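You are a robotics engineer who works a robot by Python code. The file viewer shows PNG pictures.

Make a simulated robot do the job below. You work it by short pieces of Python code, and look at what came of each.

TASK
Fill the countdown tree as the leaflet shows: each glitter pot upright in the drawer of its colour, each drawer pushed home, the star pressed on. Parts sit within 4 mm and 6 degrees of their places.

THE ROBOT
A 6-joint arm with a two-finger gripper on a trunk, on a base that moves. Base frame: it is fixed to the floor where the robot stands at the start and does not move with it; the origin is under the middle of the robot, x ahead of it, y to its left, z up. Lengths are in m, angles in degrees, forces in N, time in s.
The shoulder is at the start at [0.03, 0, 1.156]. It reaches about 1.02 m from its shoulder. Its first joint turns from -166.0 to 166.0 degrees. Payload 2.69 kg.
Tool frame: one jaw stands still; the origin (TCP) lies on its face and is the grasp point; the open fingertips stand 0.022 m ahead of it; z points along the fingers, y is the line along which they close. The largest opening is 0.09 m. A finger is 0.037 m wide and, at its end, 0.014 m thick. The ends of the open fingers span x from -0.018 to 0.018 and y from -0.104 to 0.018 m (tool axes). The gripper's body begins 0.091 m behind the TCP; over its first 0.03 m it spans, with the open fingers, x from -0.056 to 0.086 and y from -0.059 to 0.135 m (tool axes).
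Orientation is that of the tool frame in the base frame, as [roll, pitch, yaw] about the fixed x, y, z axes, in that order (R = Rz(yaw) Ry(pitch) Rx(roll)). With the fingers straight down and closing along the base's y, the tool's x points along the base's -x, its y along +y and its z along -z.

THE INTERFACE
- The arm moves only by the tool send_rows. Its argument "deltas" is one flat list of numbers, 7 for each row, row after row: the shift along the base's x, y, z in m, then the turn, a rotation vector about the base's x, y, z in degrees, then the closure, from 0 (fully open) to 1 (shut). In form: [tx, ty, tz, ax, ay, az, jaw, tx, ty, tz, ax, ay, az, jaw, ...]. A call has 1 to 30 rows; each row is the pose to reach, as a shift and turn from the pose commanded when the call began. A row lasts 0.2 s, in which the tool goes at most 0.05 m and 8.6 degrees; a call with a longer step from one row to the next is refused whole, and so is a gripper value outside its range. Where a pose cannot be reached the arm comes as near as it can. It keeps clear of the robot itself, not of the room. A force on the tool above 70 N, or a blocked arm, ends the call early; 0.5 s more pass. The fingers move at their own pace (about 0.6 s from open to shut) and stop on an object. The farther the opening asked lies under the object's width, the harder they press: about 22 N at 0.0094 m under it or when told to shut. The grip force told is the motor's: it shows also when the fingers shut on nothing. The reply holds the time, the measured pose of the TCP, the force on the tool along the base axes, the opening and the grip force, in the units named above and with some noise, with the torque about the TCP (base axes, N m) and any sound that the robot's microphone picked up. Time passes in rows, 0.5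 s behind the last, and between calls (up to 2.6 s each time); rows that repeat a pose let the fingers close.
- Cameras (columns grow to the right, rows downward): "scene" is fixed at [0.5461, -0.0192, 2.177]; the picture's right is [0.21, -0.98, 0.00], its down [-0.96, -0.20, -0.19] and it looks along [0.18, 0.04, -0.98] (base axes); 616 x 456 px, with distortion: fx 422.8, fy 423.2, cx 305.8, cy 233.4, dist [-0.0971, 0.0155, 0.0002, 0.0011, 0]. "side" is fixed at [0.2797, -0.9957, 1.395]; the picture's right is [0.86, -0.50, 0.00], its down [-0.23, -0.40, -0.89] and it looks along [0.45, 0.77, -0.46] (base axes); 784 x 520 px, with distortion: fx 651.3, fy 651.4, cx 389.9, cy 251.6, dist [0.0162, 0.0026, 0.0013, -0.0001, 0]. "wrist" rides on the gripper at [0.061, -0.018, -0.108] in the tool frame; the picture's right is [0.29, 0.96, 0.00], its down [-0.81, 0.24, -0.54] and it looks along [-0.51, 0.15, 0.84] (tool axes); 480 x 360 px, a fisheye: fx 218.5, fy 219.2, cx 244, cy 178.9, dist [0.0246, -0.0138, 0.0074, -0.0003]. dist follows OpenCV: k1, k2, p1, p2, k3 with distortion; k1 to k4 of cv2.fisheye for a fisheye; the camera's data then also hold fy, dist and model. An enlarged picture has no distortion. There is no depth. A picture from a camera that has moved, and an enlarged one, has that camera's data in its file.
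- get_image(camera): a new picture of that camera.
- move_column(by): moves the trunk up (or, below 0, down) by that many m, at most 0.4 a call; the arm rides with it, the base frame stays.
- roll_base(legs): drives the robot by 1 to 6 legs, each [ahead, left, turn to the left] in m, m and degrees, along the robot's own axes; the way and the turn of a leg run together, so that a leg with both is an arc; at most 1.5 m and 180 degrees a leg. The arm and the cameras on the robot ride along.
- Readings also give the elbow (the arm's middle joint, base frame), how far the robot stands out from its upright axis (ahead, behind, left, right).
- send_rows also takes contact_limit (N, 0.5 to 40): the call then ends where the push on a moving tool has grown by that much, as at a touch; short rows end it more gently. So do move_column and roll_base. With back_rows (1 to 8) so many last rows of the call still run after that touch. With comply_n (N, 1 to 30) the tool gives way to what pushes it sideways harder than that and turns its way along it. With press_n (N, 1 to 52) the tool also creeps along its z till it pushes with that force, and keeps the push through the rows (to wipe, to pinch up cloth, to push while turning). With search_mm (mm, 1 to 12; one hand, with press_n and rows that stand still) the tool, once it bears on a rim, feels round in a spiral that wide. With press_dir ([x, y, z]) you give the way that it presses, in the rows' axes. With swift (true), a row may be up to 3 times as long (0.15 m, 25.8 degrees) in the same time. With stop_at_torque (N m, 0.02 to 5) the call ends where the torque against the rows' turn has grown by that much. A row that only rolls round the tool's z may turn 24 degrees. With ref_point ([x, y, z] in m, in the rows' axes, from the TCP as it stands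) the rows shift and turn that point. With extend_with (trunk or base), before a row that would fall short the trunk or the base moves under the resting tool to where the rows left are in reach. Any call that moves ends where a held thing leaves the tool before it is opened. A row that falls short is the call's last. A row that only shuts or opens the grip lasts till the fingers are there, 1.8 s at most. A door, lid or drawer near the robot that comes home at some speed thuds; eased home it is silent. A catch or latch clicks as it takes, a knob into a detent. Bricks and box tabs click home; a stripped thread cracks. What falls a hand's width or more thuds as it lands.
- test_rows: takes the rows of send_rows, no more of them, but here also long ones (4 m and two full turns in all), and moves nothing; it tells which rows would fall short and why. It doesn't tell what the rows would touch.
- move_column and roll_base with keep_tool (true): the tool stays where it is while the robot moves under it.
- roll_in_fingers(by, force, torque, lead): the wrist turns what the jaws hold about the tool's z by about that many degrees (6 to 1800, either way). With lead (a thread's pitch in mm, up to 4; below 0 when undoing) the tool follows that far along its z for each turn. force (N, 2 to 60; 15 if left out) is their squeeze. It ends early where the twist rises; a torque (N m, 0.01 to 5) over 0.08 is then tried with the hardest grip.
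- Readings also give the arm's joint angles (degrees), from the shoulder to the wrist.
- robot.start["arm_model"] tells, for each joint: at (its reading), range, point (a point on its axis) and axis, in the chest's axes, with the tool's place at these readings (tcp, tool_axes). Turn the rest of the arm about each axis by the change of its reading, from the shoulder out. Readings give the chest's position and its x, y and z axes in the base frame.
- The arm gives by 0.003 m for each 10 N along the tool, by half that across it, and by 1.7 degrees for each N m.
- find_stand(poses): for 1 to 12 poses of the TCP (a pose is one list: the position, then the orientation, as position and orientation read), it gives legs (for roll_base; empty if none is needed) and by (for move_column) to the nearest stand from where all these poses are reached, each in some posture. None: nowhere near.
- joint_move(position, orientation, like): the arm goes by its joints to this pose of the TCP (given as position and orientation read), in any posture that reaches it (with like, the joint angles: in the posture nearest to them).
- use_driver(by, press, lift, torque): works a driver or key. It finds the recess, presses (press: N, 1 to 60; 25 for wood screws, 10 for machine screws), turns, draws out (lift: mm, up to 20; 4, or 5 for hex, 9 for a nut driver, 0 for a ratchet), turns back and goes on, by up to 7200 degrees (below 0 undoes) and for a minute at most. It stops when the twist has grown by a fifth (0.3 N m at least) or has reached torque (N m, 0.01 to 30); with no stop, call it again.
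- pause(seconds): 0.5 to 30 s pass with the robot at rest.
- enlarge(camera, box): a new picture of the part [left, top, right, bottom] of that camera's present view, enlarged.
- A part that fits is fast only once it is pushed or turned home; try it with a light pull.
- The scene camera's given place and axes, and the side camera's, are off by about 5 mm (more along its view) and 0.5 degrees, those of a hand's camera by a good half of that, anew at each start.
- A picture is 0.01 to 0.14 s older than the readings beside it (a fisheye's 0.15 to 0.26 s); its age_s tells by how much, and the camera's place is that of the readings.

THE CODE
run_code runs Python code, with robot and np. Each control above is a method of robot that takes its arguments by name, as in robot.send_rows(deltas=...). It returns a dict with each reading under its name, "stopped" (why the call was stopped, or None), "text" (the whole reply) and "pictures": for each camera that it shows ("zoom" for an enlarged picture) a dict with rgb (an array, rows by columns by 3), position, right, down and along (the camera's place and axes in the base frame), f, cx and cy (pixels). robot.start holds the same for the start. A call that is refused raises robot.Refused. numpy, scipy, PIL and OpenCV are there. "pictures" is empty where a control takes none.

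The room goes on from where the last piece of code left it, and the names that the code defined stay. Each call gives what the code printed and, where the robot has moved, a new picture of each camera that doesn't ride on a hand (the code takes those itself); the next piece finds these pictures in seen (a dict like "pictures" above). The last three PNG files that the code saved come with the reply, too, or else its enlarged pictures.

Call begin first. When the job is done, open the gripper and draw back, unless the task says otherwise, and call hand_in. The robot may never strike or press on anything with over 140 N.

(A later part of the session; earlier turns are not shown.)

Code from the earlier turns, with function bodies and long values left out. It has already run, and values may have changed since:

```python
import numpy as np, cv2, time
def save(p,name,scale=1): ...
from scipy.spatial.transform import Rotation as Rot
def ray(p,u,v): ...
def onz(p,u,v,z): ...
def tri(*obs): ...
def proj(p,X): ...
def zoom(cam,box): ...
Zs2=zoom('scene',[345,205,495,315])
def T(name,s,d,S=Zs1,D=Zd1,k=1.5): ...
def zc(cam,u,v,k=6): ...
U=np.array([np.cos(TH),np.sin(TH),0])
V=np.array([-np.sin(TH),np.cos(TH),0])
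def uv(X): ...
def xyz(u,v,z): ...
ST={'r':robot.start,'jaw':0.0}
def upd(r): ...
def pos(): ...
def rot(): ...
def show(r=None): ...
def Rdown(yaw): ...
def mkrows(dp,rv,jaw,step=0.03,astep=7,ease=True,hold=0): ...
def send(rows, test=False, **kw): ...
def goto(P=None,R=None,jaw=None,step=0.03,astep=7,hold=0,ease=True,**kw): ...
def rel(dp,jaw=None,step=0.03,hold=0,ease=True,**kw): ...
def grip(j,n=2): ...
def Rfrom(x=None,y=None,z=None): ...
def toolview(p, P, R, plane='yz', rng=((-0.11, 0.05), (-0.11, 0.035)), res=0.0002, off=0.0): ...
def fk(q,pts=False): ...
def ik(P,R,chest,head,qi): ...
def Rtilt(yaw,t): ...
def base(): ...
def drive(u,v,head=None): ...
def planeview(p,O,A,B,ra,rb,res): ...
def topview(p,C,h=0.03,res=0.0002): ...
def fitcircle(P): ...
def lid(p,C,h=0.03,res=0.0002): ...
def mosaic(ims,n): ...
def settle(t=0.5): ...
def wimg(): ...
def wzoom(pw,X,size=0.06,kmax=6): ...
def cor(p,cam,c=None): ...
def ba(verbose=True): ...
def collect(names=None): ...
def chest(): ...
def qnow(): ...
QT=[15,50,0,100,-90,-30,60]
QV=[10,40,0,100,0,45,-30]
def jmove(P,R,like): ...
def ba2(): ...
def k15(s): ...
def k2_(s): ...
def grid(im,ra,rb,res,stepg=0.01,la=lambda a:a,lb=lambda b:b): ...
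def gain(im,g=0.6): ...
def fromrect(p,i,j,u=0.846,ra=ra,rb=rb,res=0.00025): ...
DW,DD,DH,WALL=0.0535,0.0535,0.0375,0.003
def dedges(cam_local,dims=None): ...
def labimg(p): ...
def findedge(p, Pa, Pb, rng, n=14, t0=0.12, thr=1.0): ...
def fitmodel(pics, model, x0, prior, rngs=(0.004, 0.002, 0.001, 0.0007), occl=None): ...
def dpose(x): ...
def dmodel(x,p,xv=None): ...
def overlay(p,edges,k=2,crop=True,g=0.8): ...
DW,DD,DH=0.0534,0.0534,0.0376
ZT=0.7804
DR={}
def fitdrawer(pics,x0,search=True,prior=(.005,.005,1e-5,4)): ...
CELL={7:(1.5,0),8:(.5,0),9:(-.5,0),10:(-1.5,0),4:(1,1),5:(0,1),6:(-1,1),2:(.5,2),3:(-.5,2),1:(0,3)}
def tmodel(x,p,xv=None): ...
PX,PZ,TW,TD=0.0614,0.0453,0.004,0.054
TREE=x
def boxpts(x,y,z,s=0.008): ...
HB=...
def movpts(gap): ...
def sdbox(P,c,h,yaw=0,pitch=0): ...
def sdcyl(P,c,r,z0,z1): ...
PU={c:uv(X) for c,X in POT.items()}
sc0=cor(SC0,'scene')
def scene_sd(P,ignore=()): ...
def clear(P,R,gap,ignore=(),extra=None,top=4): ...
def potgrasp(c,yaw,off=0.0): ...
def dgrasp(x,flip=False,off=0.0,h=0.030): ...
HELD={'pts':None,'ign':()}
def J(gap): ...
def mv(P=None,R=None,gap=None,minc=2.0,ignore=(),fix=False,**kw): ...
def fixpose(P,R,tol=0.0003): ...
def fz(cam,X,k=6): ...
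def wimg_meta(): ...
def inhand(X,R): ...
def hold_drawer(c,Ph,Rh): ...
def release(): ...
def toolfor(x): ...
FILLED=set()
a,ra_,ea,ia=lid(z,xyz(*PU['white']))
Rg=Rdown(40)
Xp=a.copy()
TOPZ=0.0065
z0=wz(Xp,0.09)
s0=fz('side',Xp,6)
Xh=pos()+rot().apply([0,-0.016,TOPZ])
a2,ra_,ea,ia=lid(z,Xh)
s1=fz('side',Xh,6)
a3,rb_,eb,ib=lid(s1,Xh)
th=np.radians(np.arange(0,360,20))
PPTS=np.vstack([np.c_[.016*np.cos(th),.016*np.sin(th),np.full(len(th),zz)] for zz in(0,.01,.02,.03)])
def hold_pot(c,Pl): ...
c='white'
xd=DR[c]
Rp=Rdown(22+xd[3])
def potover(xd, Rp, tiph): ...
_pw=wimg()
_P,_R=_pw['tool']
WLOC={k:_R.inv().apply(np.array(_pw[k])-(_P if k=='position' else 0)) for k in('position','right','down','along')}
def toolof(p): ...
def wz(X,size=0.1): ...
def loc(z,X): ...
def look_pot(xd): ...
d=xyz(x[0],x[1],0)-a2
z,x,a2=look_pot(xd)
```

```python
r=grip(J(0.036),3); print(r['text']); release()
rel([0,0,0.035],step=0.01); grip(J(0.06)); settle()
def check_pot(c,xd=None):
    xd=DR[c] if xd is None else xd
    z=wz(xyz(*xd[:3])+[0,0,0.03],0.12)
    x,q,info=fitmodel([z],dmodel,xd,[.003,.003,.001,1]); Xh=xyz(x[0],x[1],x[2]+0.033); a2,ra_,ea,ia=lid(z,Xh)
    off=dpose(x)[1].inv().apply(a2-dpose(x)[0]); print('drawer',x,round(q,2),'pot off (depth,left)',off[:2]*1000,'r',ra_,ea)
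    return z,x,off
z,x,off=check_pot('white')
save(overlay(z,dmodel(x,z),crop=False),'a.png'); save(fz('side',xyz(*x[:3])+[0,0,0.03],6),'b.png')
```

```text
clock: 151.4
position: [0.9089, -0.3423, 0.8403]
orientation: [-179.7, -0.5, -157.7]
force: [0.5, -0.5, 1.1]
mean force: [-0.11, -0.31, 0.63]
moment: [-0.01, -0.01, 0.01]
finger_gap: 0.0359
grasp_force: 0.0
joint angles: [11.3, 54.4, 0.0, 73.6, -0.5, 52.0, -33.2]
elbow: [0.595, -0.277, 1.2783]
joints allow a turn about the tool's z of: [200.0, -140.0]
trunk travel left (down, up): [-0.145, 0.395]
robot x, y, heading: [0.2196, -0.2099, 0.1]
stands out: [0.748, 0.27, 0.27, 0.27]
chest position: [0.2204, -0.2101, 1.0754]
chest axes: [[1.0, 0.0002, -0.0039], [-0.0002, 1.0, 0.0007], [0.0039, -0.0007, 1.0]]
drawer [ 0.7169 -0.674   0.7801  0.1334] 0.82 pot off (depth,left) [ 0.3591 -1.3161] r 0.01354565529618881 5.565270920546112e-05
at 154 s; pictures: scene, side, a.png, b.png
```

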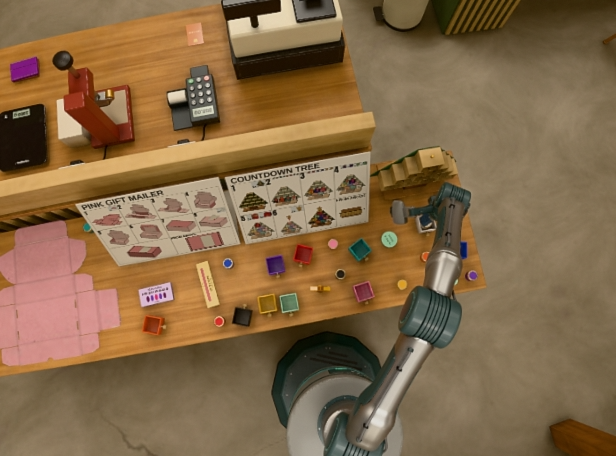

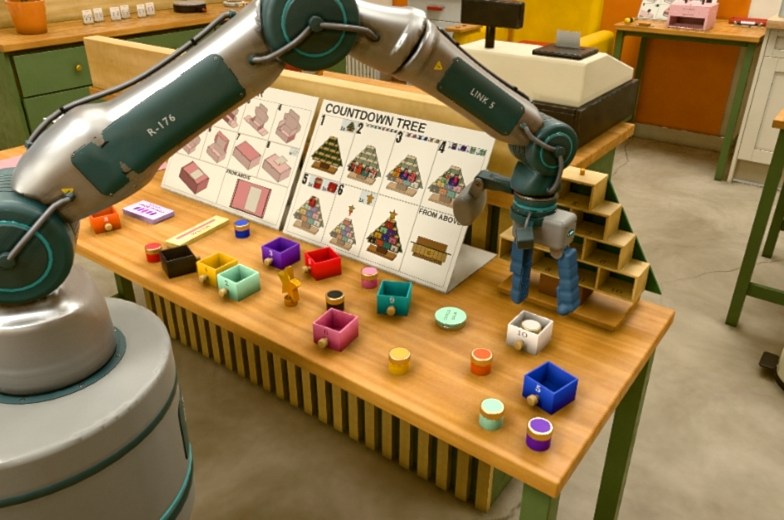

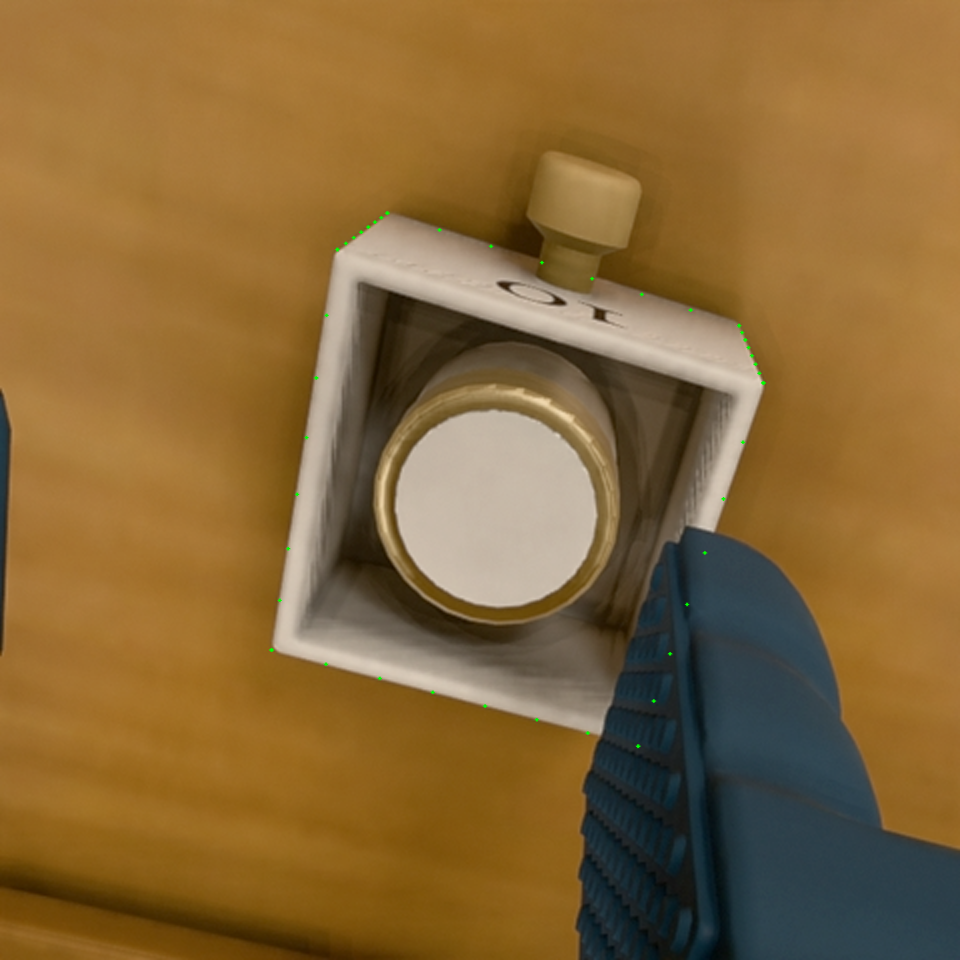

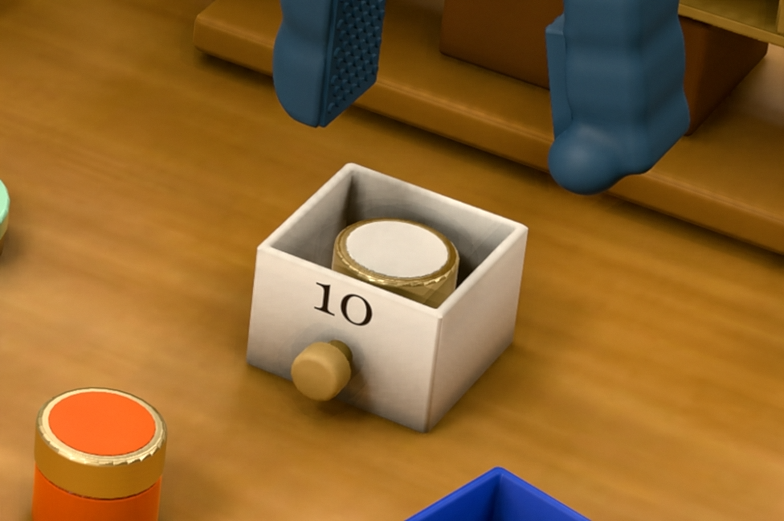

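```python
FILLED.add('white'); del PU['white']; TILT=45
def jswitch(P,R,like):
    q1,e=ik(P,R,chest(),base()[2],like); qa=qnow(); worst=None
    for t in np.linspace(0,1,15):
        p_,r_=fk(qa+t*(q1-qa)); Rc=Rot.from_euler('z',base()[2],degrees=True)
        c_=clear(Rc.apply(p_)+chest(),Rc*r_,ST['r']['finger_gap'],HELD['ign'],HELD['pts'],1)[0]
        if worst is None or c_<worst: worst=c_
    if worst[0]<40: raise Exception('too close %s'%(worst,))
    r=jmove(P,R,like)
    if r['stopped']: raise Exception(r['stopped'])
    return worst
def tgrasp(x,off=0.0,back=0.0):
    X,R=dpose(x[:4]); Rt=Rtilt(22+x[3],TILT)
    return X+R.apply([-DD/2-0.001,DW/2+off,0.0355])-Rt.apply([0,0,back]),Rt
print(mv(xyz(0.60,-0.65,0.97),gap=0.066))
print(jswitch(xyz(0.60,-0.65,0.97),Rtilt(22.5,TILT),QT)); show()
c='white'; xd=DR[c]
print(clear(*tgrasp(xd,0.004),0.066,top=6))
print(mv(*tgrasp(xd,0.004,0.04),fix=True)); show(); settle()
z=wz(xyz(*xd[:3])+[0,0,0.02],0.13)
x,q,info=fitmodel([z],dmodel,xd,[.003,.003,.002,0.5]); print(x,x-xd,q,info)
save(overlay(z,dmodel(x,z),crop=False),'a.png'); save(fz('side',pos(),4),'b.png')
```

```text
(42.8, 'd_white', 'fixed')
(125.0, 'd_blue', 'fixed')
uvz [ 0.6004 -0.6494  0.9696] ori [179.6, 44.8, -158.0] F [-1.3, -0.2, -0.5] gap 0.0661 grip 0.0 q [30.4, 25.6, 0.0, 119.6, -95.3, -34.5, 53.6] stop None []
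[(4.0, 'd_white', 'moving'), (7.9, 'table', 'fixed'), (20.5, 'd_blue', 'moving'), (23.2, 'k_white', 'fixed'), (31.6, 'p_orange', 'cam'), (42.3, 'p_mint', 'cam')]
(17.4, 'd_blue', 'moving')
uvz [ 0.6597 -0.6447  0.8435] ori [-179.9, 45.2, -157.6] F [0.4, 0.7, 0.5] gap 0.0661 grip 0.0 q [24.6, 43.6, 0.0, 113.3, -71.5, -33.1, 31.2] stop None []
[ 0.7153 -0.6734  0.7813  0.5264] [-0.0007  0.0008  0.0009 -0.0014] 0.8536585365853658 [(0, 'x-y-', 14, 0.02), (0, 'x-y+', 14, -0.01), (0, 'x-z-', 12, 0.49), (0, 'x+z+', 14, -0.12), (0, 'y-z+', 14, 0.06), (0, 'y+z+', 14, -0.04)]
at 163 s; pictures: scene, side, a.png, b.png
```

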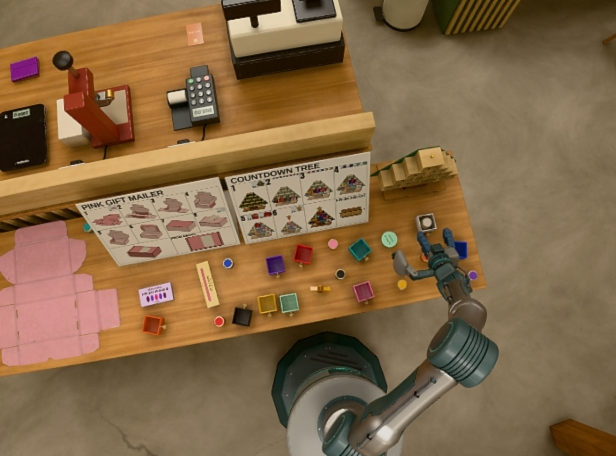

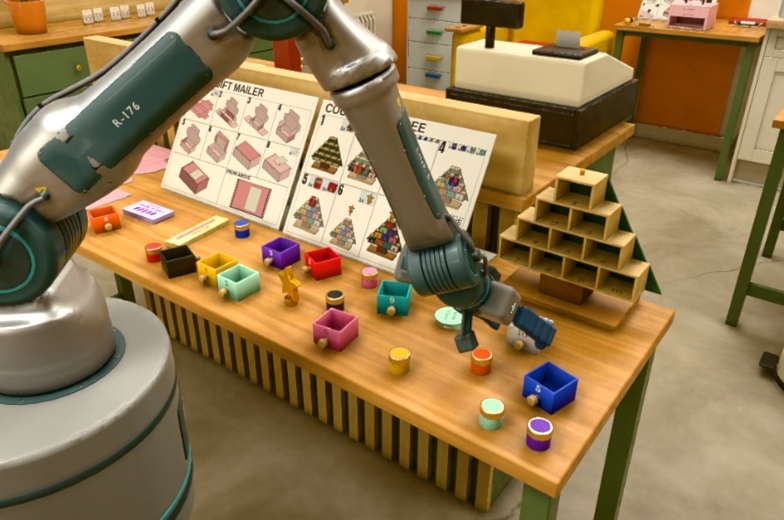

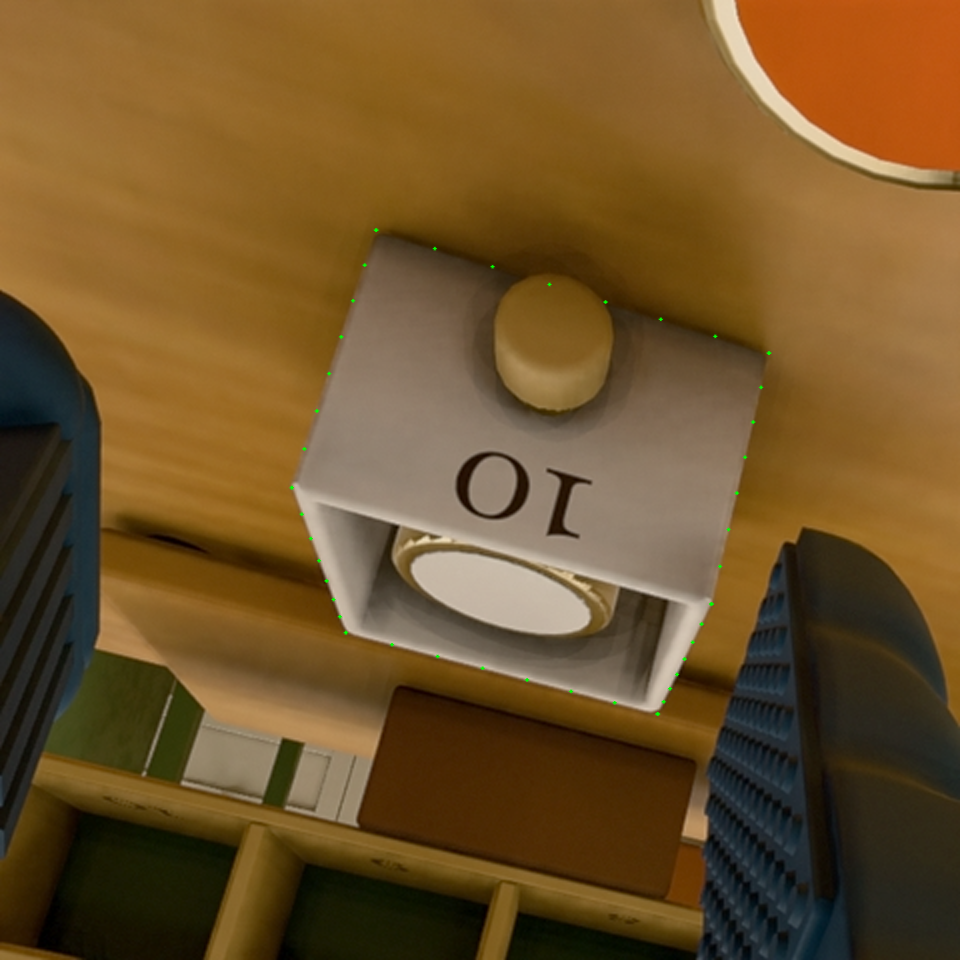

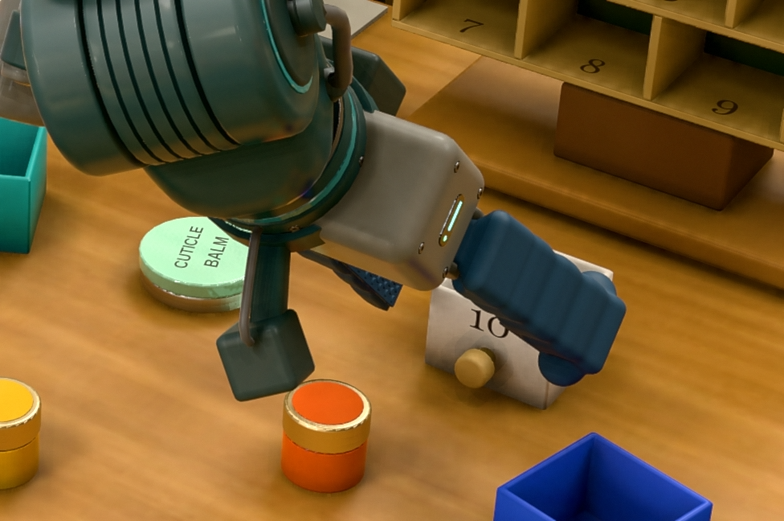

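```python
def dmodel2(x,p,xv=None):
    E=dmodel(x,p,xv); P_,R_=dpose(x); a=-DD/2+WALL-0.0003
    E.append((P_+R_.apply([a,-0.023,DH]),P_+R_.apply([a,0.023,DH]),'rimF')); return E
def hand_occl(z,gap):
    P_,R_=z['tool']; pts=[HB['fixed'],movpts(gap)]; hulls=[cv2.convexHull(proj(z,R_.apply(q_[q_[:,2]>-0.06])+P_).astype(np.float32)) for q_ in pts]
    def f(p,X):
        if p is not z: return False
        c_=tuple(map(float,proj(z,X)[0])); l=R_.inv().apply(X-P_)
        return any(cv2.pointPolygonTest(h,c_,True)>2 for h in hulls)
    return f
def meas_held(x0,size=0.14):
    z=wz(xyz(*x0[:3])+[0,0,0.02],size); x0=list(x0[:4])+(list(x0[4:6]) if len(x0)>4 else [0,0])
    x,q,info=fitmodel([z],dmodel2,x0,[.002,.002,.002,0.7,2,0.7],rngs=(0.003,0.0015,0.001,0.0007),occl=hand_occl(z,ST['r']['finger_gap']))
    X,R=dpose(x); Ph=loc(z,X); Rh=z['tool'][1].inv()*R
    print('held',x,round(q,2),[(i[1],i[2],i[3]) for i in info],'\n  in hand',Ph*1000,Rh.as_euler('xyz',degrees=True)); return z,x,Ph,Rh
xg=x.copy(); xg[3]=xd[3]
mv(*tgrasp(xg,0.004),ignore=('d_white',),step=0.01,contact_limit=5)
mv(*tgrasp(xg,0.0007),ignore=('d_white',),step=0.01,fix=True); show()
grip(J(0.057)); grip(J(0.045),3); show(); settle()
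z0,x0_,Ph0,Rh0=meas_held(xg)
rel([0,0,0.012],step=0.003); settle(); show()
z1,x1_,Ph,Rh=meas_held(x0_+[0,0,0.012,0,0,0])
save(np.hstack([overlay(z0,dmodel2(x0_,z0),crop=False),overlay(z1,dmodel2(x1_,z1),crop=False)]),'a.png',0.8)
pics=[fz('scene',dpose(x1_)[0]+[0,0,0.02]),fz('side',dpose(x1_)[0]+[0,0,0.02])]
save(np.hstack([overlay(p,dmodel(x1_,p),crop=600) for p in pics]),'b.png')
```

```text
uvz [ 0.6882 -0.6464  0.8176] ori [179.9, 45.1, -157.6] F [0.0, -0.6, 0.4] gap 0.0661 grip 0.0 q [22.5, 48.3, 0.0, 108.6, -69.6, -32.3, 31.1] stop None []
uvz [ 0.6886 -0.6466  0.8176] ori [179.7, 45.1, -157.9] F [0.5, -0.1, 0.7] gap 0.0529 grip 17.7 q [22.5, 48.4, 0.0, 108.4, -69.9, -32.3, 31.5] stop None []
held [ 0.7161 -0.6729  0.7804  0.3634 -0.4092  0.3715] 0.87 [('x-y-', 6, 0.01), ('x-y+', 4, 0.04), ('x-z-', 14, 0.06), ('x+z+', 14, -0.07), ('y-z+', 8, 0.11), ('y+z+', 9, -0.1), ('rimF', 14, -0.14)] 
  in hand [  7.0089 -26.011   45.813 ] [-179.6316  -44.6865  179.8968]
uvz [ 0.6875 -0.6469  0.8293] ori [179.7, 45.0, -157.9] F [0.0, -0.4, -1.2] gap 0.0529 grip 17.6 q [22.6, 46.9, 0.0, 108.8, -71.8, -31.9, 33.7] stop None []
held [ 0.716  -0.6712  0.792   0.394  -0.2299  0.4244] 0.88 [('x-y-', 6, -0.03), ('x-y+', 4, 0.09), ('x-z-', 14, 0.03), ('x+z+', 14, -0.06), ('y-z+', 8, 0.15), ('y+z+', 8, -0.13), ('rimF', 14, -0.11)] 
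  in hand [  7.0176 -25.9388  45.7165] [-179.6991  -44.7746  179.9769]
at 172 s; pictures: scene, side, a.png, b.png
```

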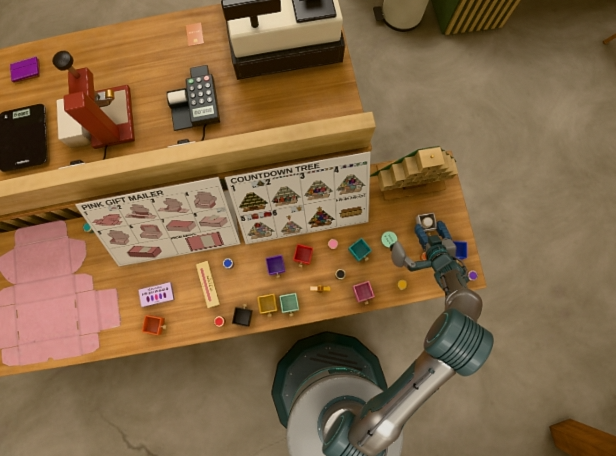

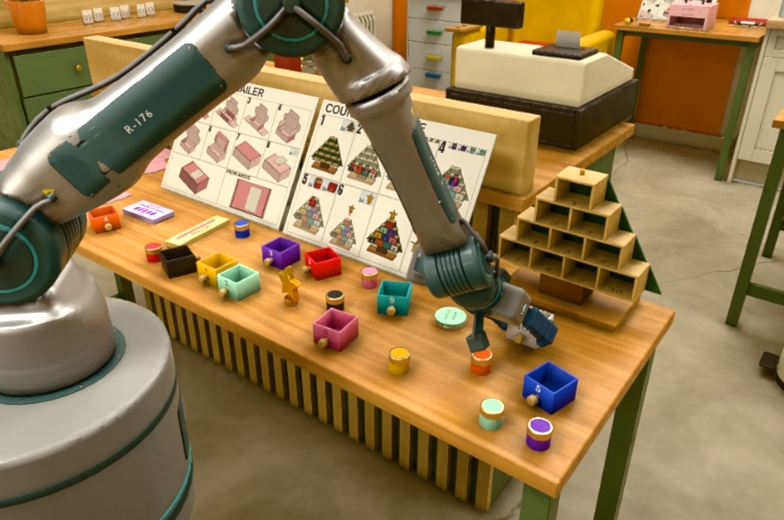

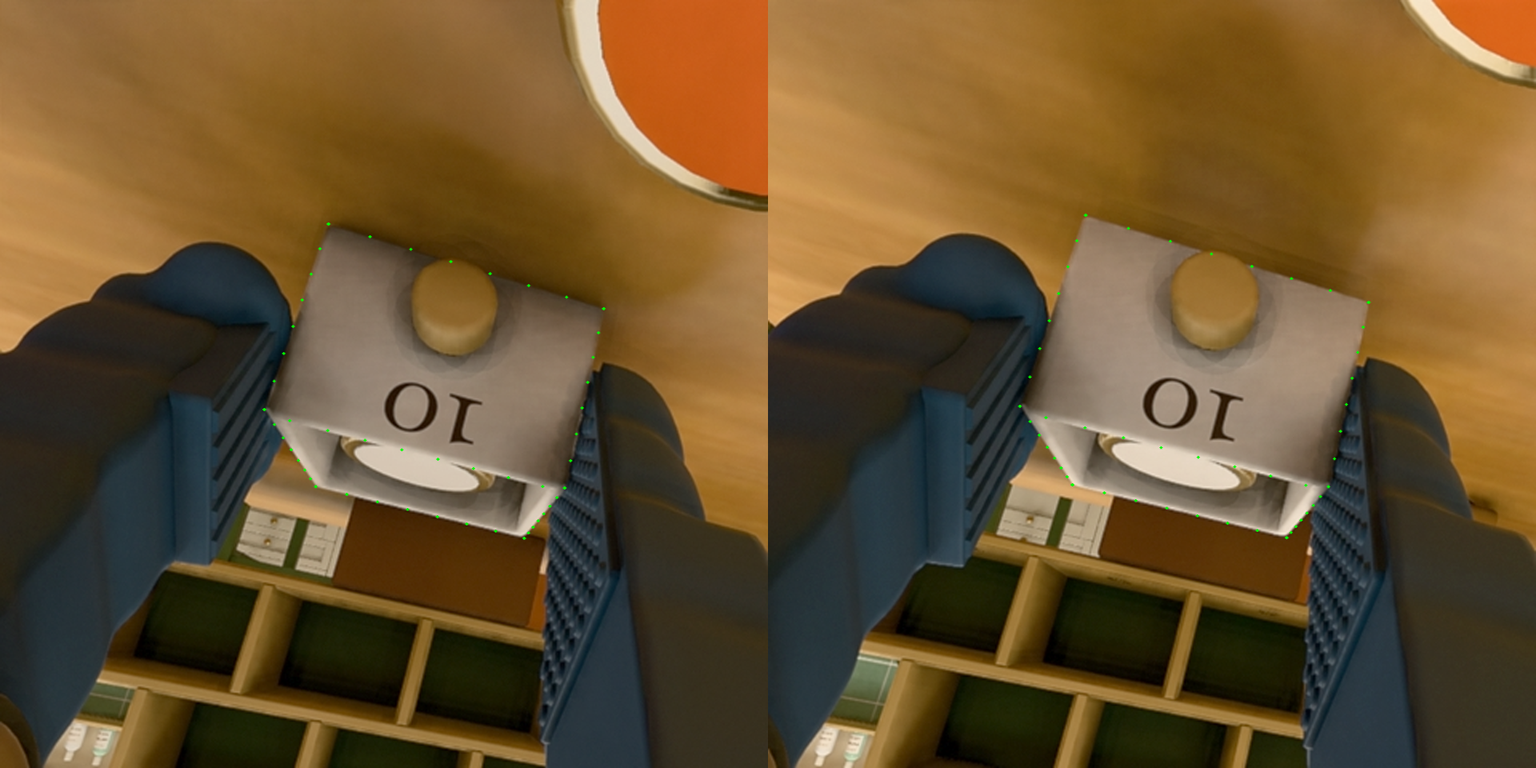

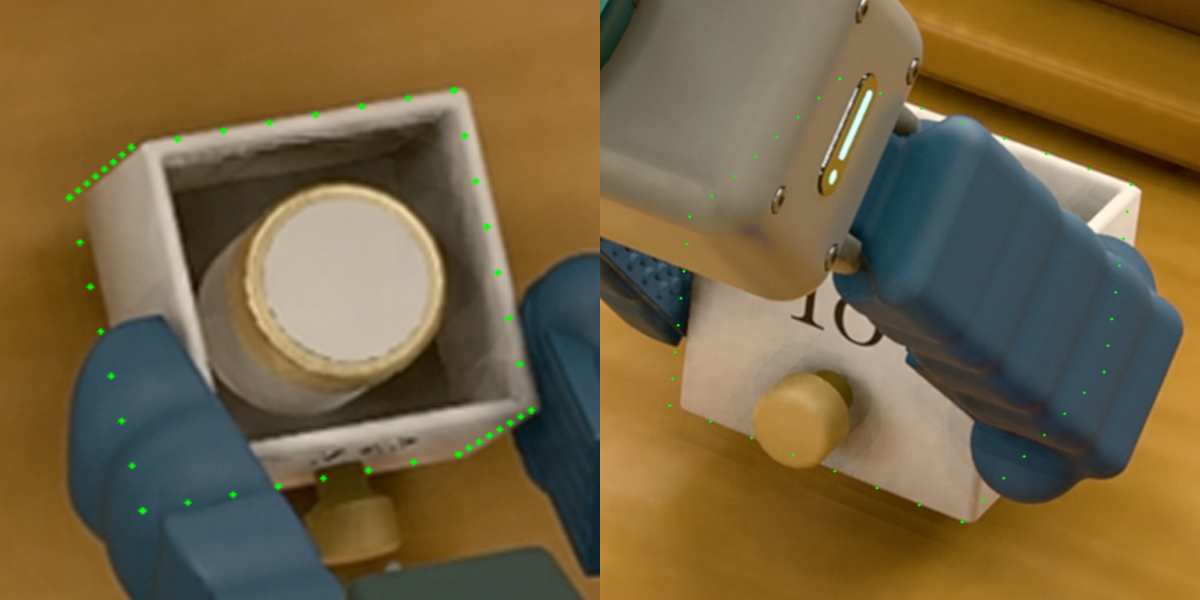

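```python
hold_drawer('white',Ph,Rh)
def cellpose(n,ins,lift=0.0019,tree=None):
    # drawer pose with its back face 'ins' inside the front plane
    t=TREE if tree is None else tree; P_,R_=dpose(t[:4]); iy,iz=CELL[n]
    X=uv(P_+R_.apply([ins-DD/2,iy*PX,iz*PZ+lift])); return np.array([X[0],X[1],X[2],t[3]])
def tmodelw(x,p,xv=None):
    P_,R_=dpose(x[:4]); E=[]; w=(PX-TW)/2; h=PZ-TW
    for n,(iy,iz) in CELL.items():
        y=iy*PX; z=iz*PZ
        if n in DONE: continue
        E+=[((0,y-w,z+h),(0,y+w,z+h),'t%d'%n),((0,y+w,z),(0,y+w,z+h),'l%d'%n),((0,y-w,z),(0,y-w,z+h),'r%d'%n),((0,y-w,z),(0,y+w,z),'b%d'%n)]
    for i in range(4):
        y=(4-i)*PX/2+TW/2
        E+=[((0,y,i*PZ),(0,y,(i+1)*PZ),'OL%d'%i),((0,-y,i*PZ),(0,-y,(i+1)*PZ),'OR%d'%i)]
    E.append(((0,-PX/2,4*PZ),(0,PX/2,4*PZ),'roof')); E.append(((0,-2*PX,-TW),(0,0,-TW),'botR')); E.append(((0,2*PX,-TW),(0,0,-TW),'botL'))
    out=[]
    for a,b,n in E:
        a=P_+R_.apply(a); b=P_+R_.apply(b); m=((a+b)/2-p['position'])
        if m@p['along']/np.linalg.norm(m)>0.6 or xv is not None: out.append((a,b,n))
    return out
DONE=set()
def hand_occl(z,gap,held=False):
    P_,R_=z['tool']; pts=[HB['fixed'],movpts(gap)]; pts=[q_[q_[:,2]>-0.075] for q_ in pts]
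    if held: pts.append(HELD['pts'])
    hulls=[cv2.convexHull(proj(z,R_.apply(q_)+P_).astype(np.float32)) for q_ in pts]
    def f(p,X):
        if p is not z: return False
        c_=tuple(map(float,proj(z,X)[0]))
        return any(cv2.pointPolygonTest(h,c_,True)>(-4 if held else 2) for h in hulls)
    return f
def align(n,ins):
    settle(); xc=cellpose(n,ins); Xc=dpose(cellpose(n,DD/2))[0]
    z=wz(Xc+[0,0,0.035],0.17)
    xt,q,info=fitmodel([z],tmodelw,TREE,[.002,.002,.002,0.15],rngs=(0.0025,0.0015,0.001,0.0007),occl=hand_occl(z,0.053,True))
    print('tree seen',xt,xt-TREE,round(q,2),[(i[1],i[2],i[3]) for i in info])
    Xd=z['tool'][0]+z['tool'][1].apply(HELD['P']); Rd=z['tool'][1]*HELD['R']
    Xw,Rw=dpose(cellpose(n,ins,tree=xt)); e=Rw.inv().apply(Xd-Xw); ang=(Rw.inv()*Rd).as_euler('xyz',degrees=True)
    print('wrist: drawer error (in,left,up) mm',e*1000,'angles',ang)
    ps=fz('scene',Xd+[0,0,0.02]); x0=np.r_[uv(Xd)-(xt-TREE)[:3],TREE[3]+ang[2]]
    xs,q,info=fitmodel([ps],dmodel,x0,[.002,.002,1e-5,0.5],rngs=(0.0025,0.0015,0.001)); print('scene: drawer error',(xs-xc)*[1000,1000,1000,1],round(q,2))
    save(np.hstack([overlay(z,tmodelw(xt,z)+dmodel2(np.r_[uv(Xd),TREE[3]+ang[2]],z),crop=False),overlay(ps,dmodel(xs,ps),crop=960)]),'a.png',0.85)
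    return xt,e,ang
n=10
Pp,Rp=toolfor(cellpose(n,-0.05)); print(mv(np.r_[pos()[:2],Pp[2]],step=0.012))
print(mv(Pp,Rp,step=0.012))
Pp,Rp=toolfor(cellpose(n,-0.010)); print(mv(Pp,Rp,step=0.008,fix=True)); show()
xt,e,ang=align(n,-0.010)
save(fz('side',pos(),4),'b.png')
```

```text
(23.5, 'table', 'held')
STOPPED stopped in row 3: the held thing left the tool; the commanded pose is now the measured one
uvz [ 0.691  -0.6512  0.8778] ori [179.6, 45.0, -157.9] F [0.1, -0.1, 0.4] gap 0.0453 grip 0.0 q [22.7, 41.4, 0.0, 108.9, -80.4, -30.7, 43.7] stop stopped in row 3: the held thing left the tool; the commanded pose is now the measured one []
Traceback (most recent call last):
  File "code34", line 46, in <module>
    print(mv(Pp,Rp,step=0.012))
          ~~^^^^^^^^^^^^^^^^^^
  File "code24", line 13, in mv
    if r['stopped']: show(); raise Exception('stopped: '+str(r['stopped']))
                             ^^^^^^^^^^^^^^^^^^^^^^^^^^^^^^^^^^^^^^^^^^^^^^
Exception: stopped: stopped in row 3: the held thing left the tool; the commanded pose is now the measured one
at 175 s; pictures: scene, side
```

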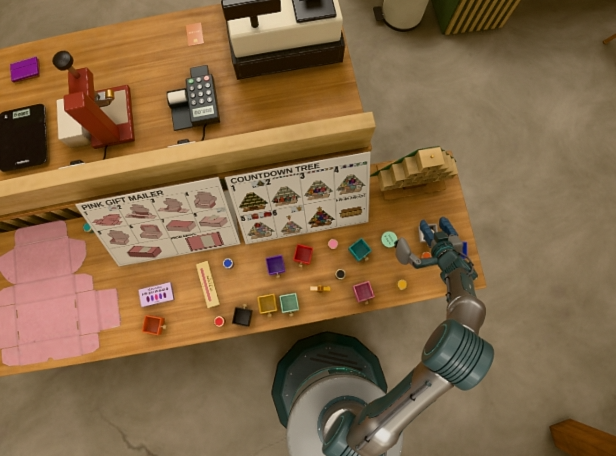

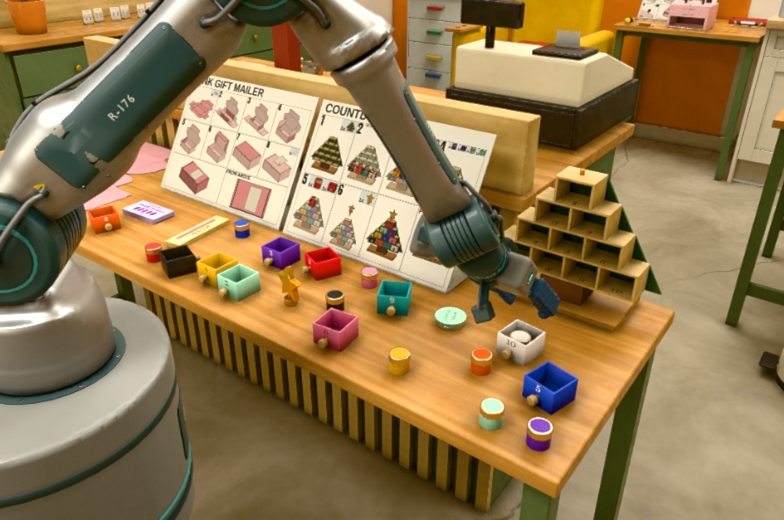

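```python
print(ST['r']['text']); release()
X=xyz(0.69,-0.675,0.80)
s=fz('side',X,5); save(s,'a.png')
z=wz(X,0.2); save(z,'b.png',2)
x,q,info=fitdrawer([s],[0.690,-0.675,ZT,5]); print(x,q,sum(i[2] for i in info))
save(overlay(s,dmodel(x,s),crop=600),'c.png')
```

```text
clock: 174.8
position: [0.8846, -0.3449, 0.8778]
orientation: [179.6, 45.0, -157.9]
force: [0.1, -0.1, 0.4]
moment: [-0.03, 0.03, -0.01]
finger_gap: 0.0453
grasp_force: 0.0
joint angles: [22.7, 41.4, 0.0, 108.9, -80.4, -30.7, 43.7]
elbow: [0.5195, -0.3255, 1.3533]
joints allow a turn about the tool's z of: [130.0, -210.0]
trunk travel left (down, up): [-0.145, 0.395]
robot x, y, heading: [0.2196, -0.2099, 0.1]
stands out: [0.712, 0.27, 0.27, 0.27]
chest position: [0.221, -0.2101, 1.0753]
chest axes: [[1.0, 0.0002, -0.0031], [-0.0002, 1.0, 0.001], [0.0031, -0.001, 1.0]]
stopped in row 3: the held thing left the tool; the commanded pose is now the measured one
[ 0.6821 -0.6756  0.7804 -6.3886] 1.0 81
at 175 s; pictures: a.png, b.png, c.png
```

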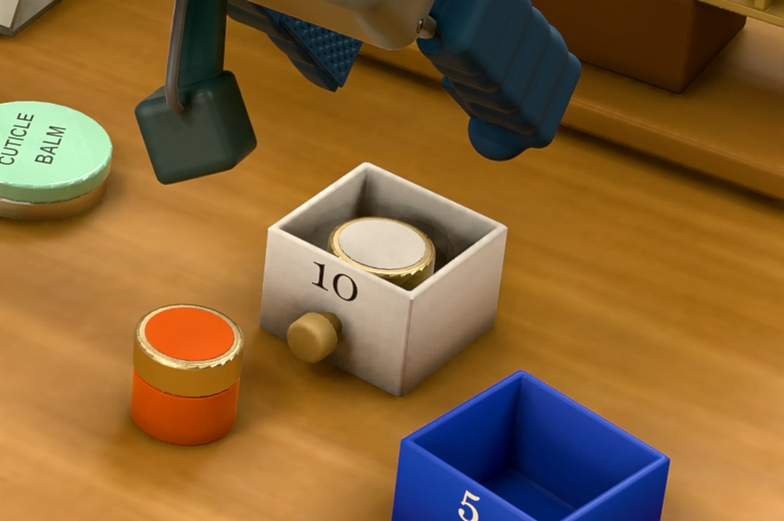

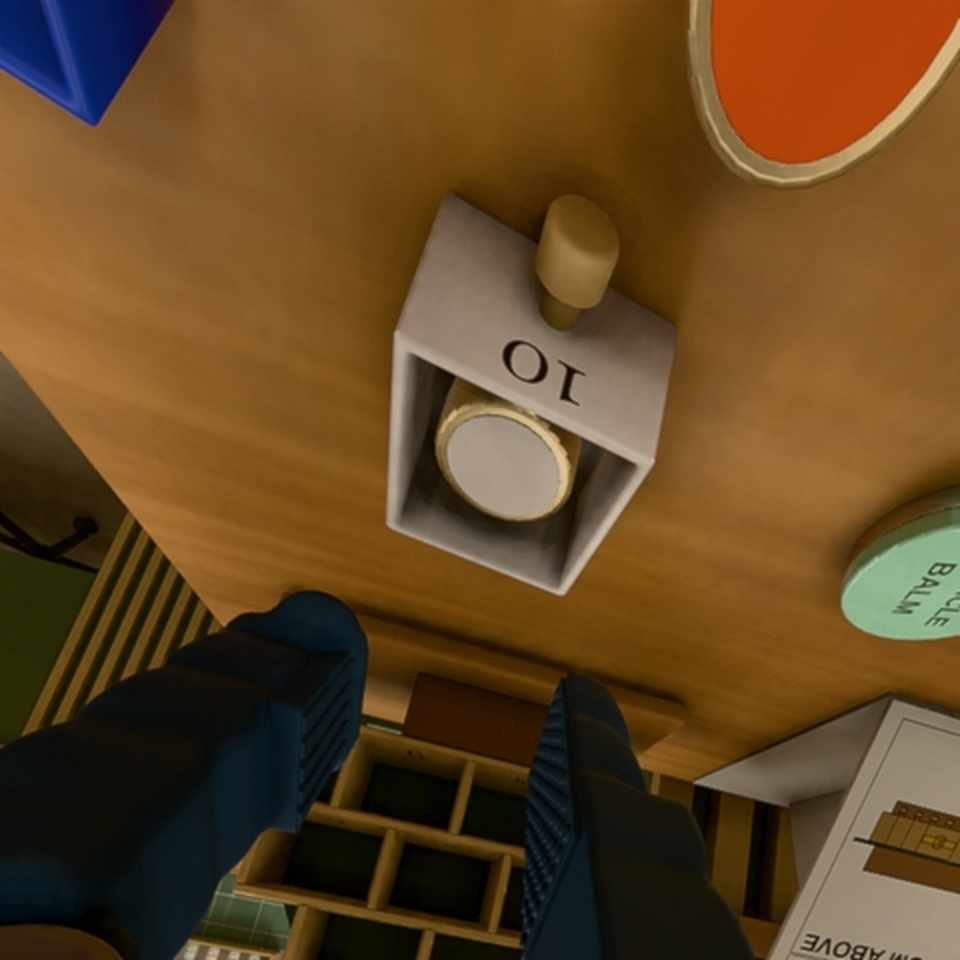

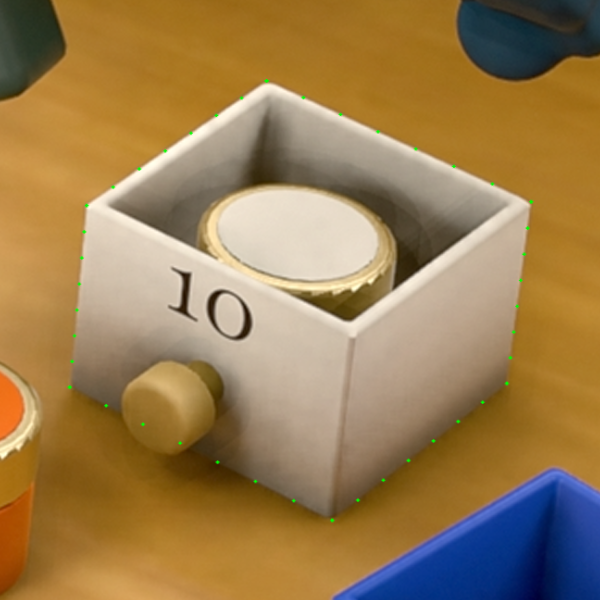

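```python
DR['white']=x.copy(); c='white'
print(mv(xyz(0.60,-0.65,0.97),gap=0.066))
print(jswitch(xyz(0.60,-0.65,0.97),Rdown(16),QV)); show()
Pg,Rg=dgrasp(DR[c],False,0.004)
print(mv(Pg+[0,0,0.05],Rg,fix=True)); settle()
z,x,off=check_pot('white')
save(overlay(z,dmodel(x,z),crop=False),'a.png')
def Rhor(yaw,t): return Rtilt(yaw,t)*Rot.from_euler('z',180,degrees=True)
QH=[35,50,0,110,120,60,10]
for n_,P_ in [('stage',xyz(0.502,-0.662,0.806)),('stage up',xyz(0.502,-0.662,0.90)),('sw',xyz(0.55,-0.66,1.02)),('c10',xyz(.822,-.785,.867)),('c7',xyz(.822,-.60,.867)),('c1',xyz(.822,-.692,1.002)),('push10',xyz(.81,-.75,.858))]:
    q_,e_=ik(P_,Rhor(22.5,80),chest(),0,QH); print(n_,np.round(q_),round(e_,4),clear(P_,Rhor(22.5,80),0.06,('d_white','k_white')))
for pt in [(485,288),(400,303),(300,322)]: print(uv(onz(sc0,*pt,ZT)))
p=fz('scene',xyz(0.50,-0.63,0.78),4); r_=(-0.15,0.15)
save(grid(planeview(cor(Zs2,'scene'),xyz(0,0,ZT),-V,-U,(0.45,0.85),(-0.70,-0.43),0.0004),(0.45,0.85),(-0.70,-0.43),0.0004,0.02),'b.png')
```

```text
(41.4, 'd_white', 'fixed')
(122.7, 'd_blue', 'fixed')
uvz [ 0.599  -0.6496  0.9691] ori [-179.8, 0.0, -164.1] F [0.1, 0.1, 0.1] gap 0.0661 grip 0.0 q [17.0, 31.9, 0.0, 94.3, -0.1, 53.5, -32.9] stop None []
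(20.8, 'd_white', 'fixed')
drawer [ 0.6822 -0.6753  0.7793 -6.1899] 0.95 pot off (depth,left) [-4.2423 -1.4984] r 0.013415907476889099 8.518939430003911e-05
stage [ 51.  63.   0. 121. 107.  81.  -4.] 0.0 [(1.3, 'table', 'moving'), (19.6, 'p_yellow', 'moving'), (22.8, 'p_mint', 'fixed'), (63.5, 'p_orange', 'fixed')]
stage up [ 51.  49.   0. 128. 106.  79.   3.] 0.0 [(69.6, 'p_yellow', 'moving'), (73.0, 'p_mint', 'fixed'), (93.1, 'table', 'handle'), (97.4, 'p_orange', 'fixed')]
sw [ 44.  32.   0. 129. 109.  73.  19.] 0.0 [(172.5, 'p_mint', 'handle'), (172.5, 'p_purple', 'handle'), (187.6, 'p_yellow', 'moving'), (188.8, 'd_blue', 'fixed')]
c10 [ 27.  71.   0.  70. 117.  57.  35.] 0.0 [(-1.2, 'tree0', 'fixed'), (4.4, 'tree1', 'moving'), (30.4, 'd_blue', 'wrist'), (40.3, 'tree2', 'moving')]
c7 [ 14.  60.   0. 100. 140.  64.  13.] 0.0 [(-2.8, 'tree0', 'fixed'), (0.9, 'tree1', 'fixed'), (24.5, 'd_blue', 'handle'), (27.2, 'leafCD', 'moving')]
c1 [ 21.  49.   0.  93. 124.  55.  32.] 0.0 [(-2.0, 'tree3', 'fixed'), (7.1, 'tree2', 'fixed'), (48.8, 'tree1', 'moving'), (93.5, 'tree0', 'moving')]
push10 [ 26.  68.   0.  79. 122.  60.  28.] 0.0 [(10.5, 'tree0', 'fixed'), (14.4, 'tree1', 'fixed'), (19.4, 'd_blue', 'wrist'), (36.3, 'table', 'handle')]
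[ 0.4683 -0.8322  0.7804]
[ 0.4719 -0.5376  0.7804]
[ 0.469  -0.2024  0.7804]
at 183 s; pictures: scene, side, a.png, b.png
```

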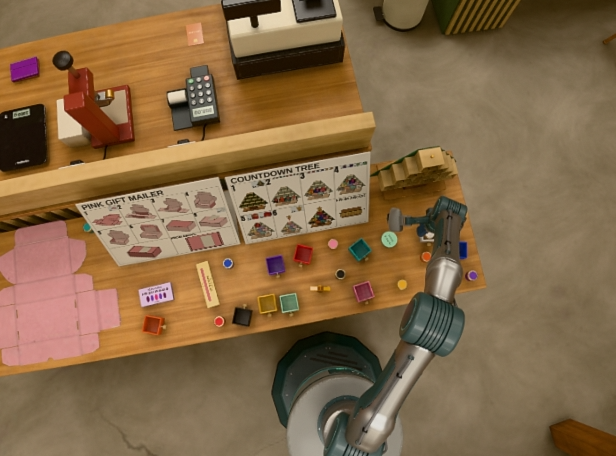

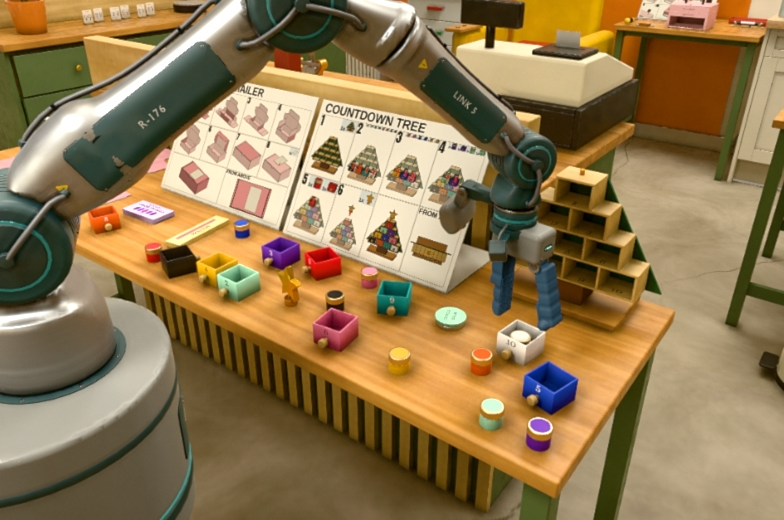

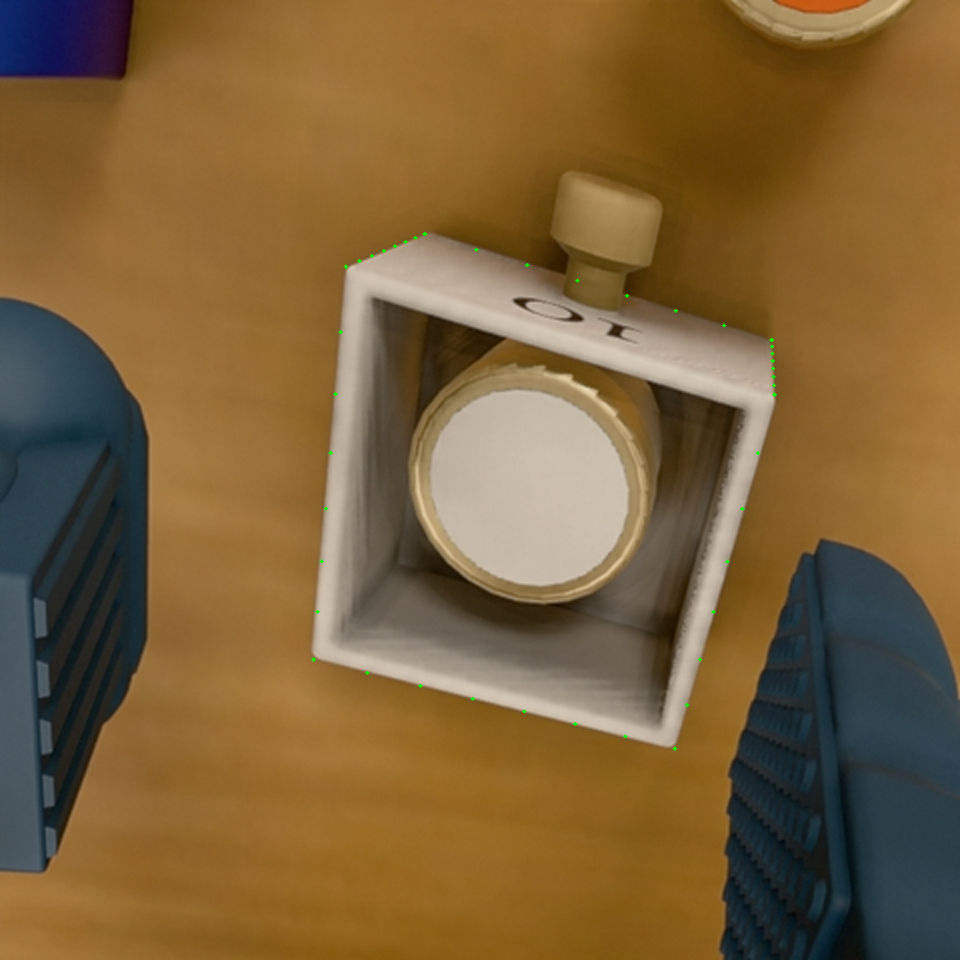

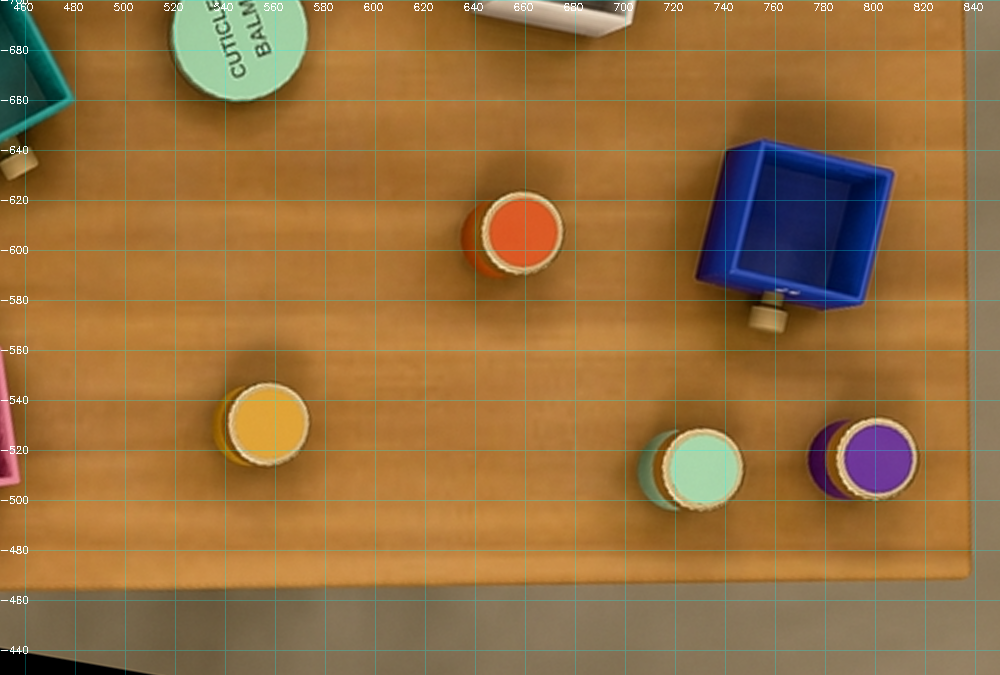

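```python
def nudge(c,x,off):
    X,R=dpose(x[:4]); Rt=Rdown(22+x[3]); d=-R.apply([off[0],off[1],0])
    P0=X+R.apply([off[0]/2,off[1]/2,0])-Rt.apply([0,0.007,0]); P0[2]=x[2]+0.033+0.022+0.012
    print(mv(P0+[0,0,0.01],Rt,gap=0.0899,ignore=('d_'+c,),step=0.015)); mv(P0,Rt,ignore=('d_'+c,),fix=True)
    r=rel([0,0,-0.016],step=0.001,ease=False,contact_limit=2.0); print('tip over floor',pos()[2]-0.022-x[2]); show()
    if pos()[2]-0.022-x[2]>0.0355: rel([0,0,0.02]); raise Exception('on the rim')
    rows=[(np.zeros(3),np.zeros(3),0.0)]*3+[(d*t,np.zeros(3),0.0) for t in np.linspace(0.1,1,10)]+[(d,np.zeros(3),0.0)]*2
    r=send(rows,press_n=3); show()
    rel([0,0,0.035],step=0.008); rel(Rt.apply([0,0.02,0])); settle()
    return check_pot(c,x)
z,x,off=nudge('white',x,off)
save(overlay(z,dmodel(x,z),crop=False),'a.png')
```

```text
(33.3, 'k_white', 'fixed')
STOPPED stopped in row 14: the force on the tool changed by as much as was asked; the commanded pose now lies on the row's line, as far along as the tool got
tip over floor 0.03444315552855404
uvz [ 0.6791 -0.6824  0.8357] ori [179.8, -0.1, -164.3] F [-0.5, 0.1, 0.7] gap 0.09 grip 0.0 q [14.9, 52.8, 0.0, 77.8, 0.1, 49.4, -30.8] stop stopped in row 14: the force on the tool changed by as much as was asked; the commanded pose now lies on the row's line, as far along as the tool got []
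uvz [ 0.6834 -0.681   0.8361] ori [179.8, -0.1, -164.3] F [-1.2, -0.9, 4.1] gap 0.09 grip 0.0 q [14.6, 53.2, 0.0, 76.9, 0.1, 49.9, -30.4] stop None []
drawer [ 0.6827 -0.6753  0.7797 -7.1529] 0.82 pot off (depth,left) [-0.7809  0.2424] r 0.013501213929486227 4.4777773210066136e-06
at 196 s; pictures: scene, side, a.png
```

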